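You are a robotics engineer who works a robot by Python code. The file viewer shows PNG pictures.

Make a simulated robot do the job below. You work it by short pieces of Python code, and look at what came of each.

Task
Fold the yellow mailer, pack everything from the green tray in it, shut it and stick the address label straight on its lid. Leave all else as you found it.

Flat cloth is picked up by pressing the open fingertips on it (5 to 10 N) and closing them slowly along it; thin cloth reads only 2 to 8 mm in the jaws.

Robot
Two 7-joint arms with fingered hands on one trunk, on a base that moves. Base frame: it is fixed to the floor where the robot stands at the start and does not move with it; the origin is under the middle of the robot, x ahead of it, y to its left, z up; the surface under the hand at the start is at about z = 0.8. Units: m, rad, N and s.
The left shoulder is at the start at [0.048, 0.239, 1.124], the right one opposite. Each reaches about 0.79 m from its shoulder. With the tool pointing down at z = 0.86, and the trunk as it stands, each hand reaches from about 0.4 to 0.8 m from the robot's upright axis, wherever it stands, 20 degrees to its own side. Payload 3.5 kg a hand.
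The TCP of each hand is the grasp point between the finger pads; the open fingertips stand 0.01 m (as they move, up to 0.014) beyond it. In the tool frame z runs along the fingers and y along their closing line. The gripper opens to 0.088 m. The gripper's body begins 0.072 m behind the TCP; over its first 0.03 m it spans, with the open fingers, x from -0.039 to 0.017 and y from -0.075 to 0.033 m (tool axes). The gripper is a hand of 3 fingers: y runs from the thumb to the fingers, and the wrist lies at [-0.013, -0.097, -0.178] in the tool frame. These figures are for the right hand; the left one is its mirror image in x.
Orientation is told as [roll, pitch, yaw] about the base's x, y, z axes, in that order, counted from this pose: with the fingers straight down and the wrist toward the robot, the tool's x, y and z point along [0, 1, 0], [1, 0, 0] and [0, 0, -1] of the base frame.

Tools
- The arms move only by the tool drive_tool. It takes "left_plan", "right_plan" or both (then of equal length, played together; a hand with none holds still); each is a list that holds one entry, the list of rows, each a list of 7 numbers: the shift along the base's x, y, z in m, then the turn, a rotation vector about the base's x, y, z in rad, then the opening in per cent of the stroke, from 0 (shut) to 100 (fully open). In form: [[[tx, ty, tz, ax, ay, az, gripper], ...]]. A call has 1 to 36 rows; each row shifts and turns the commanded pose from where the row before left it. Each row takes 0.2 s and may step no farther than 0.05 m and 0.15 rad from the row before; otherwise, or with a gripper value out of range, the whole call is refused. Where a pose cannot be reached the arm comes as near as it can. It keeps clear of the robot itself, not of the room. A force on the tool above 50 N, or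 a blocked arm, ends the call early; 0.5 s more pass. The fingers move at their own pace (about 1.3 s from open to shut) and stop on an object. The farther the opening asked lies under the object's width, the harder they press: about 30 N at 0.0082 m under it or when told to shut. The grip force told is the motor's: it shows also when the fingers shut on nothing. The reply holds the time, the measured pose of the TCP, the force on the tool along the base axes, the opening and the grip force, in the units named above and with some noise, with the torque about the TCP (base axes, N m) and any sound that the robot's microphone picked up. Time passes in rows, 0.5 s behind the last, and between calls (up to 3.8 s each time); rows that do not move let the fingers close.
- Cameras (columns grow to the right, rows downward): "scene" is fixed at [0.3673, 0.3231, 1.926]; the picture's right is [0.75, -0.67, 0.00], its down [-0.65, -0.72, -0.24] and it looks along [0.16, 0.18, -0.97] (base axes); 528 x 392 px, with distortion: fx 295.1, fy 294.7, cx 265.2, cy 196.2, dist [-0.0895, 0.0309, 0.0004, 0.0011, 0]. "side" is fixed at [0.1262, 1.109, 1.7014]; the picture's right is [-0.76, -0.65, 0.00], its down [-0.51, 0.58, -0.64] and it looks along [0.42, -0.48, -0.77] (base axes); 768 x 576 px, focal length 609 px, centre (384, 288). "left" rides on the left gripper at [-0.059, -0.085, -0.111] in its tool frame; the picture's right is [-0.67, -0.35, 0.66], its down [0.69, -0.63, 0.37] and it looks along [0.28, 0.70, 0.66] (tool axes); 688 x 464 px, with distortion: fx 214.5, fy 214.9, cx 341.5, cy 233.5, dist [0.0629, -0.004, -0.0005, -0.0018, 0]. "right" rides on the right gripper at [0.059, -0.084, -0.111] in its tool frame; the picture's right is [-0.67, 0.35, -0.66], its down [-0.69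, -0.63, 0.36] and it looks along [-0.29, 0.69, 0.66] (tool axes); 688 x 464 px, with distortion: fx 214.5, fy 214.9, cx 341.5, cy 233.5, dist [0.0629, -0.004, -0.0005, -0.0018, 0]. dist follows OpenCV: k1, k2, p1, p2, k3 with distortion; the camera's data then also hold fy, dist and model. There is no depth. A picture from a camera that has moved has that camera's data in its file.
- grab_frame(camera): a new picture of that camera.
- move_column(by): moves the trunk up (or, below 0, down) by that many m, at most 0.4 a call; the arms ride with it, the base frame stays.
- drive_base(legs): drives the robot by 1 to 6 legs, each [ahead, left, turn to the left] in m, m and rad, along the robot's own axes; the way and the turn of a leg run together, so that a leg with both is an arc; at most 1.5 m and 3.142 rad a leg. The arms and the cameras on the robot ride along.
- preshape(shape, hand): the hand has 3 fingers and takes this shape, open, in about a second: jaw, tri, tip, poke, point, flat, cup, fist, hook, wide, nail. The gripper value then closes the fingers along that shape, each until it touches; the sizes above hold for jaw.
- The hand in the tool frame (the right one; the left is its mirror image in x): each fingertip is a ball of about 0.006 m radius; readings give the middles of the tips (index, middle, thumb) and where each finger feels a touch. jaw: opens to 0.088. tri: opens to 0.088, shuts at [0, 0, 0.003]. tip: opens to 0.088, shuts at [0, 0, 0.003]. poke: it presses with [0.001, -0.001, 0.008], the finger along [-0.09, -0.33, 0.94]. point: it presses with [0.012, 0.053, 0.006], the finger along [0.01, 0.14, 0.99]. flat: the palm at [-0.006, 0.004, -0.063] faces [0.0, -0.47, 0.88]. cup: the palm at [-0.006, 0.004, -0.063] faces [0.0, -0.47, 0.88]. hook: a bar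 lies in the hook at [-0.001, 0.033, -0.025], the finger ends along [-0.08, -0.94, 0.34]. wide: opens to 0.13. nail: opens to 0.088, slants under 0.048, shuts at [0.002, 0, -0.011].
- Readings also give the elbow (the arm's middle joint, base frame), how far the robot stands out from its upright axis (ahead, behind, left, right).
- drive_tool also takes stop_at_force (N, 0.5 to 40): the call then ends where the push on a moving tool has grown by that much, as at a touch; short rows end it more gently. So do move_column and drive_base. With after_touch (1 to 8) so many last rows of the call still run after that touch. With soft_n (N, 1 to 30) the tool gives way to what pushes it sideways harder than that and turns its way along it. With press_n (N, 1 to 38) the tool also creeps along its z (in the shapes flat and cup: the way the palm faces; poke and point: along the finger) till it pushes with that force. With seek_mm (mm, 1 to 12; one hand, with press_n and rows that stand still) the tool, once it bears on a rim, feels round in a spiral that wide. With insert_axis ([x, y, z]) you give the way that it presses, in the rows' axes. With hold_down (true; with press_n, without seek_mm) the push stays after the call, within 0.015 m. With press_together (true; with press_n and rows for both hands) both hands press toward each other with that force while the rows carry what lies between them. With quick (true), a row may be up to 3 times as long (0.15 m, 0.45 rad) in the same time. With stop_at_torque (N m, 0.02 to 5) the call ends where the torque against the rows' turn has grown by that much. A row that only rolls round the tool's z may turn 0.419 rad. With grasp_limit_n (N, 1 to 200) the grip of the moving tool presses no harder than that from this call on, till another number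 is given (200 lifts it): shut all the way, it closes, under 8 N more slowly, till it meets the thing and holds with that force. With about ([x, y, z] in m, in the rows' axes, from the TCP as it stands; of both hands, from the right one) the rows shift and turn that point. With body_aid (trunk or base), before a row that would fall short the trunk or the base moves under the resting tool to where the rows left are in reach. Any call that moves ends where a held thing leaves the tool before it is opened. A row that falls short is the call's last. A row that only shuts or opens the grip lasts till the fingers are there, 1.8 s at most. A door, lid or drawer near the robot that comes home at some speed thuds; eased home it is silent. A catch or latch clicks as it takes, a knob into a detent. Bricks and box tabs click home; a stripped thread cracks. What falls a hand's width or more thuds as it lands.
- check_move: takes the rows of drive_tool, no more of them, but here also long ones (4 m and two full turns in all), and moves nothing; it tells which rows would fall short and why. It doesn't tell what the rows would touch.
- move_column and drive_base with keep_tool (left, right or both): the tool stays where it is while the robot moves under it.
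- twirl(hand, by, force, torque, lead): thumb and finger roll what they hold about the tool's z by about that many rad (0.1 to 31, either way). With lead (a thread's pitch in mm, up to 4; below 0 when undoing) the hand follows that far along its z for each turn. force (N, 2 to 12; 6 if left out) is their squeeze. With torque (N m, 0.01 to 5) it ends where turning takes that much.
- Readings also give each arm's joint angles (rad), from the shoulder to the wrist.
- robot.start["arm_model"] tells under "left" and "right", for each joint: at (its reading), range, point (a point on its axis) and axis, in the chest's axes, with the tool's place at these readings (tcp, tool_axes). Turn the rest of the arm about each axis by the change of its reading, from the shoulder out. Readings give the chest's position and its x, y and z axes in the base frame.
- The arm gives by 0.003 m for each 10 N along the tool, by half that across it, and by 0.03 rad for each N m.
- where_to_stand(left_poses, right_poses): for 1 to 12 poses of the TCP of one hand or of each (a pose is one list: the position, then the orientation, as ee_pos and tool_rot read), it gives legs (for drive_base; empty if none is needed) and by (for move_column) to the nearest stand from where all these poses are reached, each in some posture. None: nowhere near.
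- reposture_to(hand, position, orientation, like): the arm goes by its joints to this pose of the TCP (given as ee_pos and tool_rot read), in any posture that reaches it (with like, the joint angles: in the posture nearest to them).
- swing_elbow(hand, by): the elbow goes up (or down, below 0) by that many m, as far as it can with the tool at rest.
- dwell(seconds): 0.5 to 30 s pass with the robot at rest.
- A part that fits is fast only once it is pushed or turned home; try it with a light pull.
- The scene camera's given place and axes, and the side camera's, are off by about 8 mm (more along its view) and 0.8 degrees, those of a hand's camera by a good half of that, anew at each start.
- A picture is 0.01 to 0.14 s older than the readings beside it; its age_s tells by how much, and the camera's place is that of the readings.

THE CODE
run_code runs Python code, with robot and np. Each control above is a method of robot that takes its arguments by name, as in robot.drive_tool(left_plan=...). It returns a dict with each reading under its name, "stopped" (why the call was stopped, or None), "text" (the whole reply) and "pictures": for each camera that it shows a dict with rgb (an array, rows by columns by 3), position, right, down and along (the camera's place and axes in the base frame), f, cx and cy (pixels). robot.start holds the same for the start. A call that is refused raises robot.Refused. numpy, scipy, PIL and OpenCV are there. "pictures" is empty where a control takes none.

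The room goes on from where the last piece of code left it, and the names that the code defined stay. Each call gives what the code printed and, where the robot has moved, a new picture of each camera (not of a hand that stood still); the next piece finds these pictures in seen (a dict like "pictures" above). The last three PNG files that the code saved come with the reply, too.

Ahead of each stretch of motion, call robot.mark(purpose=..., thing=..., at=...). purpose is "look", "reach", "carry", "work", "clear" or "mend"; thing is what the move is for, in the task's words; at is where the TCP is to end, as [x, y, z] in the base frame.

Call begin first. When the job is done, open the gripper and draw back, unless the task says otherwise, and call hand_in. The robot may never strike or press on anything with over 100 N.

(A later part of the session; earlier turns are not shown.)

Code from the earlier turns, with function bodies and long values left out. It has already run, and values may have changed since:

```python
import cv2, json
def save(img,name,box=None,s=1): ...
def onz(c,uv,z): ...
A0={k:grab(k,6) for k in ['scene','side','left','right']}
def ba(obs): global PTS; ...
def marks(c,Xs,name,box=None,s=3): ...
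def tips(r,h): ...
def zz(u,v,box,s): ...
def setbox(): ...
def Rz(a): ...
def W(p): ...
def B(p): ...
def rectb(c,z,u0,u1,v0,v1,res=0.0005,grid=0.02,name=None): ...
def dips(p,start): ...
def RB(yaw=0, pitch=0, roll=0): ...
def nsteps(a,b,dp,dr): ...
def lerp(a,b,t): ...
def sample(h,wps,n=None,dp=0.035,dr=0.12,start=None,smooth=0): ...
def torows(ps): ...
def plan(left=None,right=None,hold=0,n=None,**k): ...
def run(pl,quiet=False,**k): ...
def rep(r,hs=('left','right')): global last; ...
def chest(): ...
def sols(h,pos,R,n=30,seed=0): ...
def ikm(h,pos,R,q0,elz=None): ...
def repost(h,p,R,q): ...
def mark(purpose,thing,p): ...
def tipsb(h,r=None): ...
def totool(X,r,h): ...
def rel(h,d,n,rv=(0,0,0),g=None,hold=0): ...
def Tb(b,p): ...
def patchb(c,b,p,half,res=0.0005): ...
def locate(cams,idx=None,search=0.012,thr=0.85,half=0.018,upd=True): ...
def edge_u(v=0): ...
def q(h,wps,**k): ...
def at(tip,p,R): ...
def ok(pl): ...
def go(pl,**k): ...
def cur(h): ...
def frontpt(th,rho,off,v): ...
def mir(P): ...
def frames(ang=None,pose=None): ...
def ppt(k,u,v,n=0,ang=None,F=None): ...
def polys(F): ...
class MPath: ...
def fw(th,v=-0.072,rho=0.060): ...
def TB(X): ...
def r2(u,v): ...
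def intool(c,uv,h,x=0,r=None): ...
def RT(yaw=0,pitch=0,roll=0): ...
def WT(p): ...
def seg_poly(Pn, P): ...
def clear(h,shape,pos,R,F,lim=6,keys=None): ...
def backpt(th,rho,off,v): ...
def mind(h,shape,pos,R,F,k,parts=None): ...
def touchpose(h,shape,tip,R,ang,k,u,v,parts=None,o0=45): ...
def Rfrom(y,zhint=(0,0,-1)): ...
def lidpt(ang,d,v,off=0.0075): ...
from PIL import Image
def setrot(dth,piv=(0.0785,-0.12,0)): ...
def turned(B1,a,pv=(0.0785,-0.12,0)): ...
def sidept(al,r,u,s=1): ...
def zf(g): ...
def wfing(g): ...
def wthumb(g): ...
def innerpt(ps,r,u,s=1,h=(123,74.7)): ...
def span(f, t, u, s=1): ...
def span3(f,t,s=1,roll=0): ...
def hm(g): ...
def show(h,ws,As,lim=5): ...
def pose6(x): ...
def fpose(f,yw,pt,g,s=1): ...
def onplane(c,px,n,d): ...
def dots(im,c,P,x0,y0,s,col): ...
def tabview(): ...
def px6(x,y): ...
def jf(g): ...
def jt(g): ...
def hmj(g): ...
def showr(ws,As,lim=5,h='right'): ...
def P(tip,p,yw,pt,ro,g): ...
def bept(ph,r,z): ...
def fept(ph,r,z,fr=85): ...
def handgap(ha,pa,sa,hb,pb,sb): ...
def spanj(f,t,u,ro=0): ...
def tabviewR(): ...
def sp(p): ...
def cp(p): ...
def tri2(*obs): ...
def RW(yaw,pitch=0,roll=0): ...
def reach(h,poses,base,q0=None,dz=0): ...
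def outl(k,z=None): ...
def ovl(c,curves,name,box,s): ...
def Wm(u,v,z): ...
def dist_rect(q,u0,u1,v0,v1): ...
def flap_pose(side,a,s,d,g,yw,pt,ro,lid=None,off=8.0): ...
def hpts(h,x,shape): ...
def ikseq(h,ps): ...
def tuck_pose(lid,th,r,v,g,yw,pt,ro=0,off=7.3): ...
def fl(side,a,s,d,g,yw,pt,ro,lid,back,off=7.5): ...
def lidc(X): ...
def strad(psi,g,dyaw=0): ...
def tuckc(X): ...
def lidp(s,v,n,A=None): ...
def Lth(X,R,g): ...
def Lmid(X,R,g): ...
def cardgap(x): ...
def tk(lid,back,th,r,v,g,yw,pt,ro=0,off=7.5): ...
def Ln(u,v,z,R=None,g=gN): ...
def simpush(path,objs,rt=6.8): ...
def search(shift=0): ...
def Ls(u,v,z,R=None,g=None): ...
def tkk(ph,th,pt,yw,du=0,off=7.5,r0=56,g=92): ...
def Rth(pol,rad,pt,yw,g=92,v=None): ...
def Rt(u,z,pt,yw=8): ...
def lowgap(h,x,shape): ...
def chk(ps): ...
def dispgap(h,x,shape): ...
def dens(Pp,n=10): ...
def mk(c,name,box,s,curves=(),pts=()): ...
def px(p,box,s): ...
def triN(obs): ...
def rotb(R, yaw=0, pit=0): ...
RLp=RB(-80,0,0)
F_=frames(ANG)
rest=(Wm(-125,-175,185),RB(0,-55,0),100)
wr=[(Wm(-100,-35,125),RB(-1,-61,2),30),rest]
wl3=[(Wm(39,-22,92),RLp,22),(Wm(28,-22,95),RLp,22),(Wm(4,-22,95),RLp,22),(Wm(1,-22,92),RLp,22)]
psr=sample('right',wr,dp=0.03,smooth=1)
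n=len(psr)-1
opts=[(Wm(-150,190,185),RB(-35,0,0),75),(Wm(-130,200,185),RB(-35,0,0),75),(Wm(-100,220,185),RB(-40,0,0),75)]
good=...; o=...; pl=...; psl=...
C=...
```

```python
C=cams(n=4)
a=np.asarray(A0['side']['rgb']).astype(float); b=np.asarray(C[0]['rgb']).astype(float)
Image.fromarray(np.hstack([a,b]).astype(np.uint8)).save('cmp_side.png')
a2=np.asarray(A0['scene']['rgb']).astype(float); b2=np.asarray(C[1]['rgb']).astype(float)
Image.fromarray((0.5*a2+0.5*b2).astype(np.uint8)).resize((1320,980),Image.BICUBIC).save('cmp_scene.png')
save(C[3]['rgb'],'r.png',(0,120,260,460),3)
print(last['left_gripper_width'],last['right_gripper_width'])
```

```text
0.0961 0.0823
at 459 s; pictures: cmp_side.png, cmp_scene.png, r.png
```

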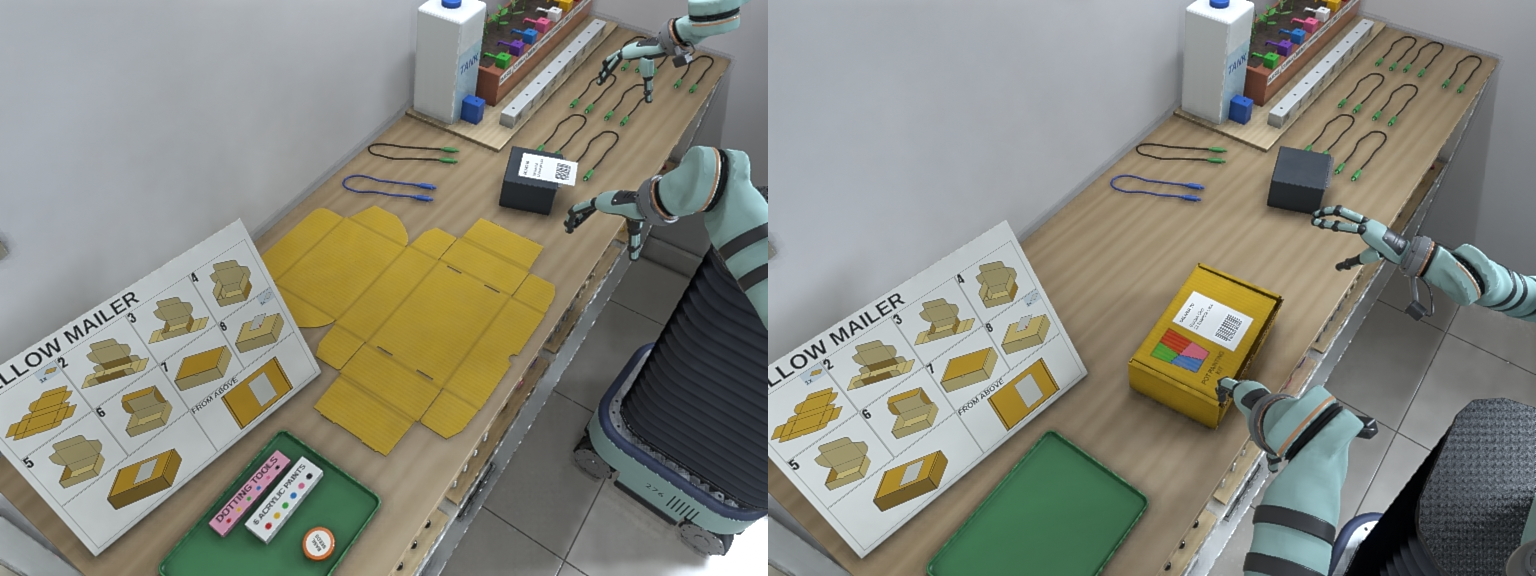

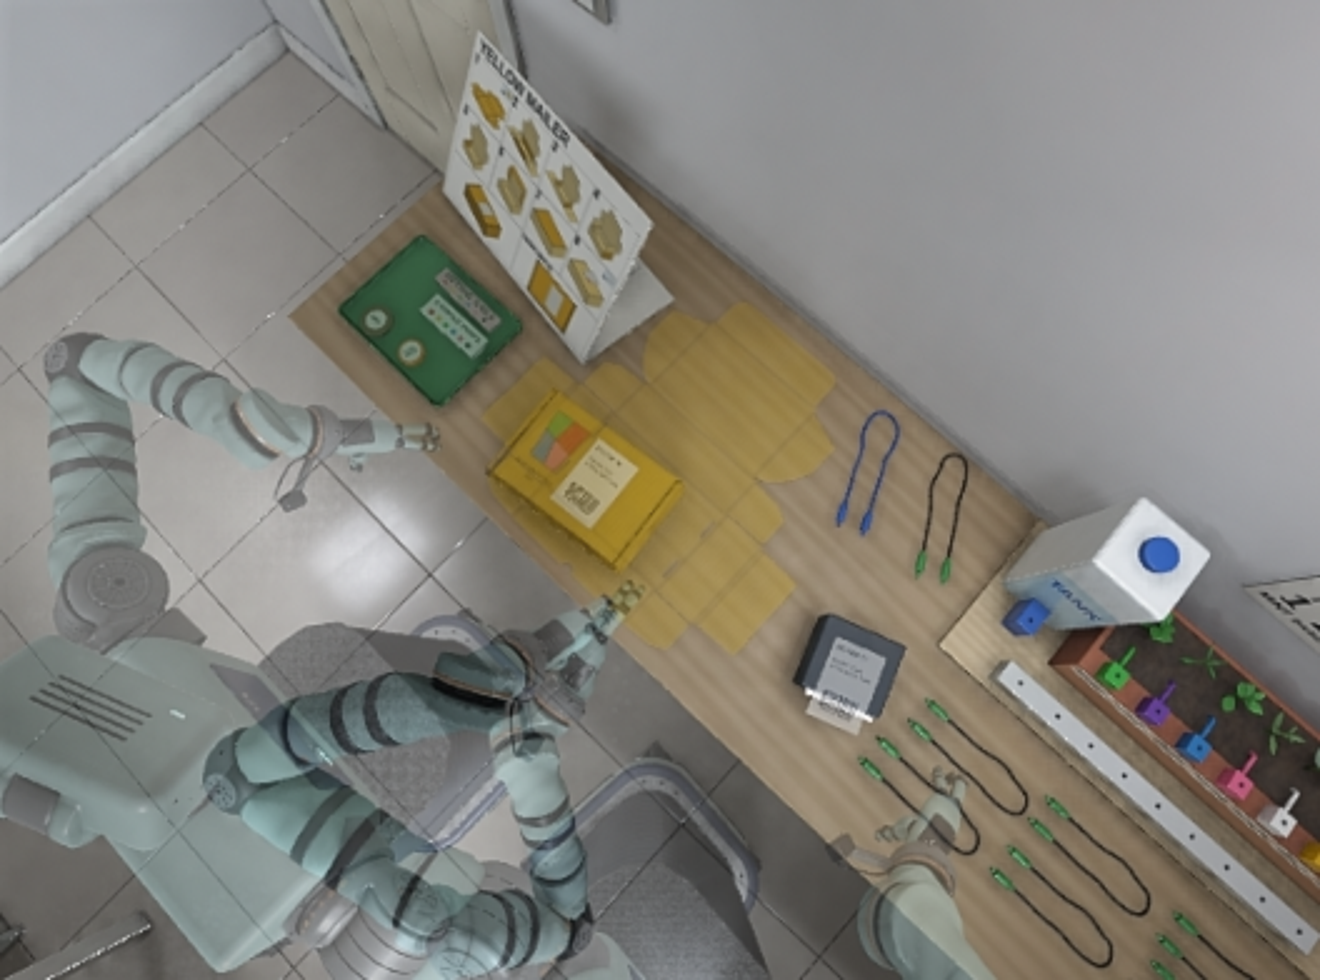

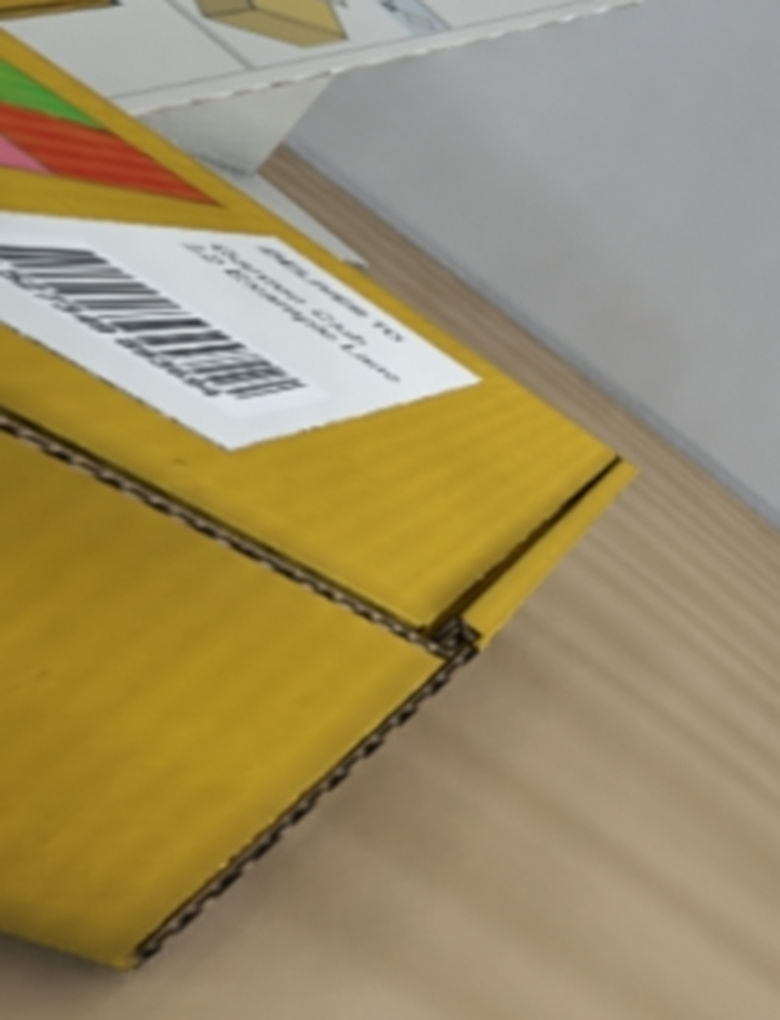

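```python
ga=cv2.cvtColor(np.asarray(A0['side']['rgb']).astype(np.uint8),cv2.COLOR_RGB2GRAY); gb=cv2.cvtColor(np.asarray(C[0]['rgb']).astype(np.uint8),cv2.COLOR_RGB2GRAY)
pts={'card top right':(232,282),'card bottom right':(262,390),'card bottom left':(140,478),'card top left':(45,410),'tray corner':(283,436),'tray right':(377,500),'dispenser':(502,204),'blue cable':(428,188),'tank':(470,108)}
p0=np.array(list(pts.values()),np.float32)[:,None]
p1,st,_=cv2.calcOpticalFlowPyrLK(ga,gb,p0,None,winSize=(17,17),maxLevel=2)
for k,a_,b_ in zip(pts,p0[:,0],p1[:,0]):
    print(k,(b_-a_).round(1),'~mm',round(float(np.linalg.norm(onz(C[0],b_,0.85)-onz(C[0],a_,0.85)))*1000,1))
```

```text
card top right [-1.5  1. ] ~mm 3.3
card bottom right [-1.3  2.1] ~mm 4.2
card bottom left [-3.   2.6] ~mm 5.1
card top left [-2.6  2. ] ~mm 4.5
tray corner [30.7 21.5] ~mm 59.5
tray right [0.9 0.6] ~mm 1.5
dispenser [ 0.1 -0.1] ~mm 0.3
blue cable [-0.1  0.1] ~mm 0.4
tank [0.1 0.1] ~mm 0.4
at 459 s; pictures: none, as the robot has not moved
```

Request:
hand_in()

```text
Handed in.
```

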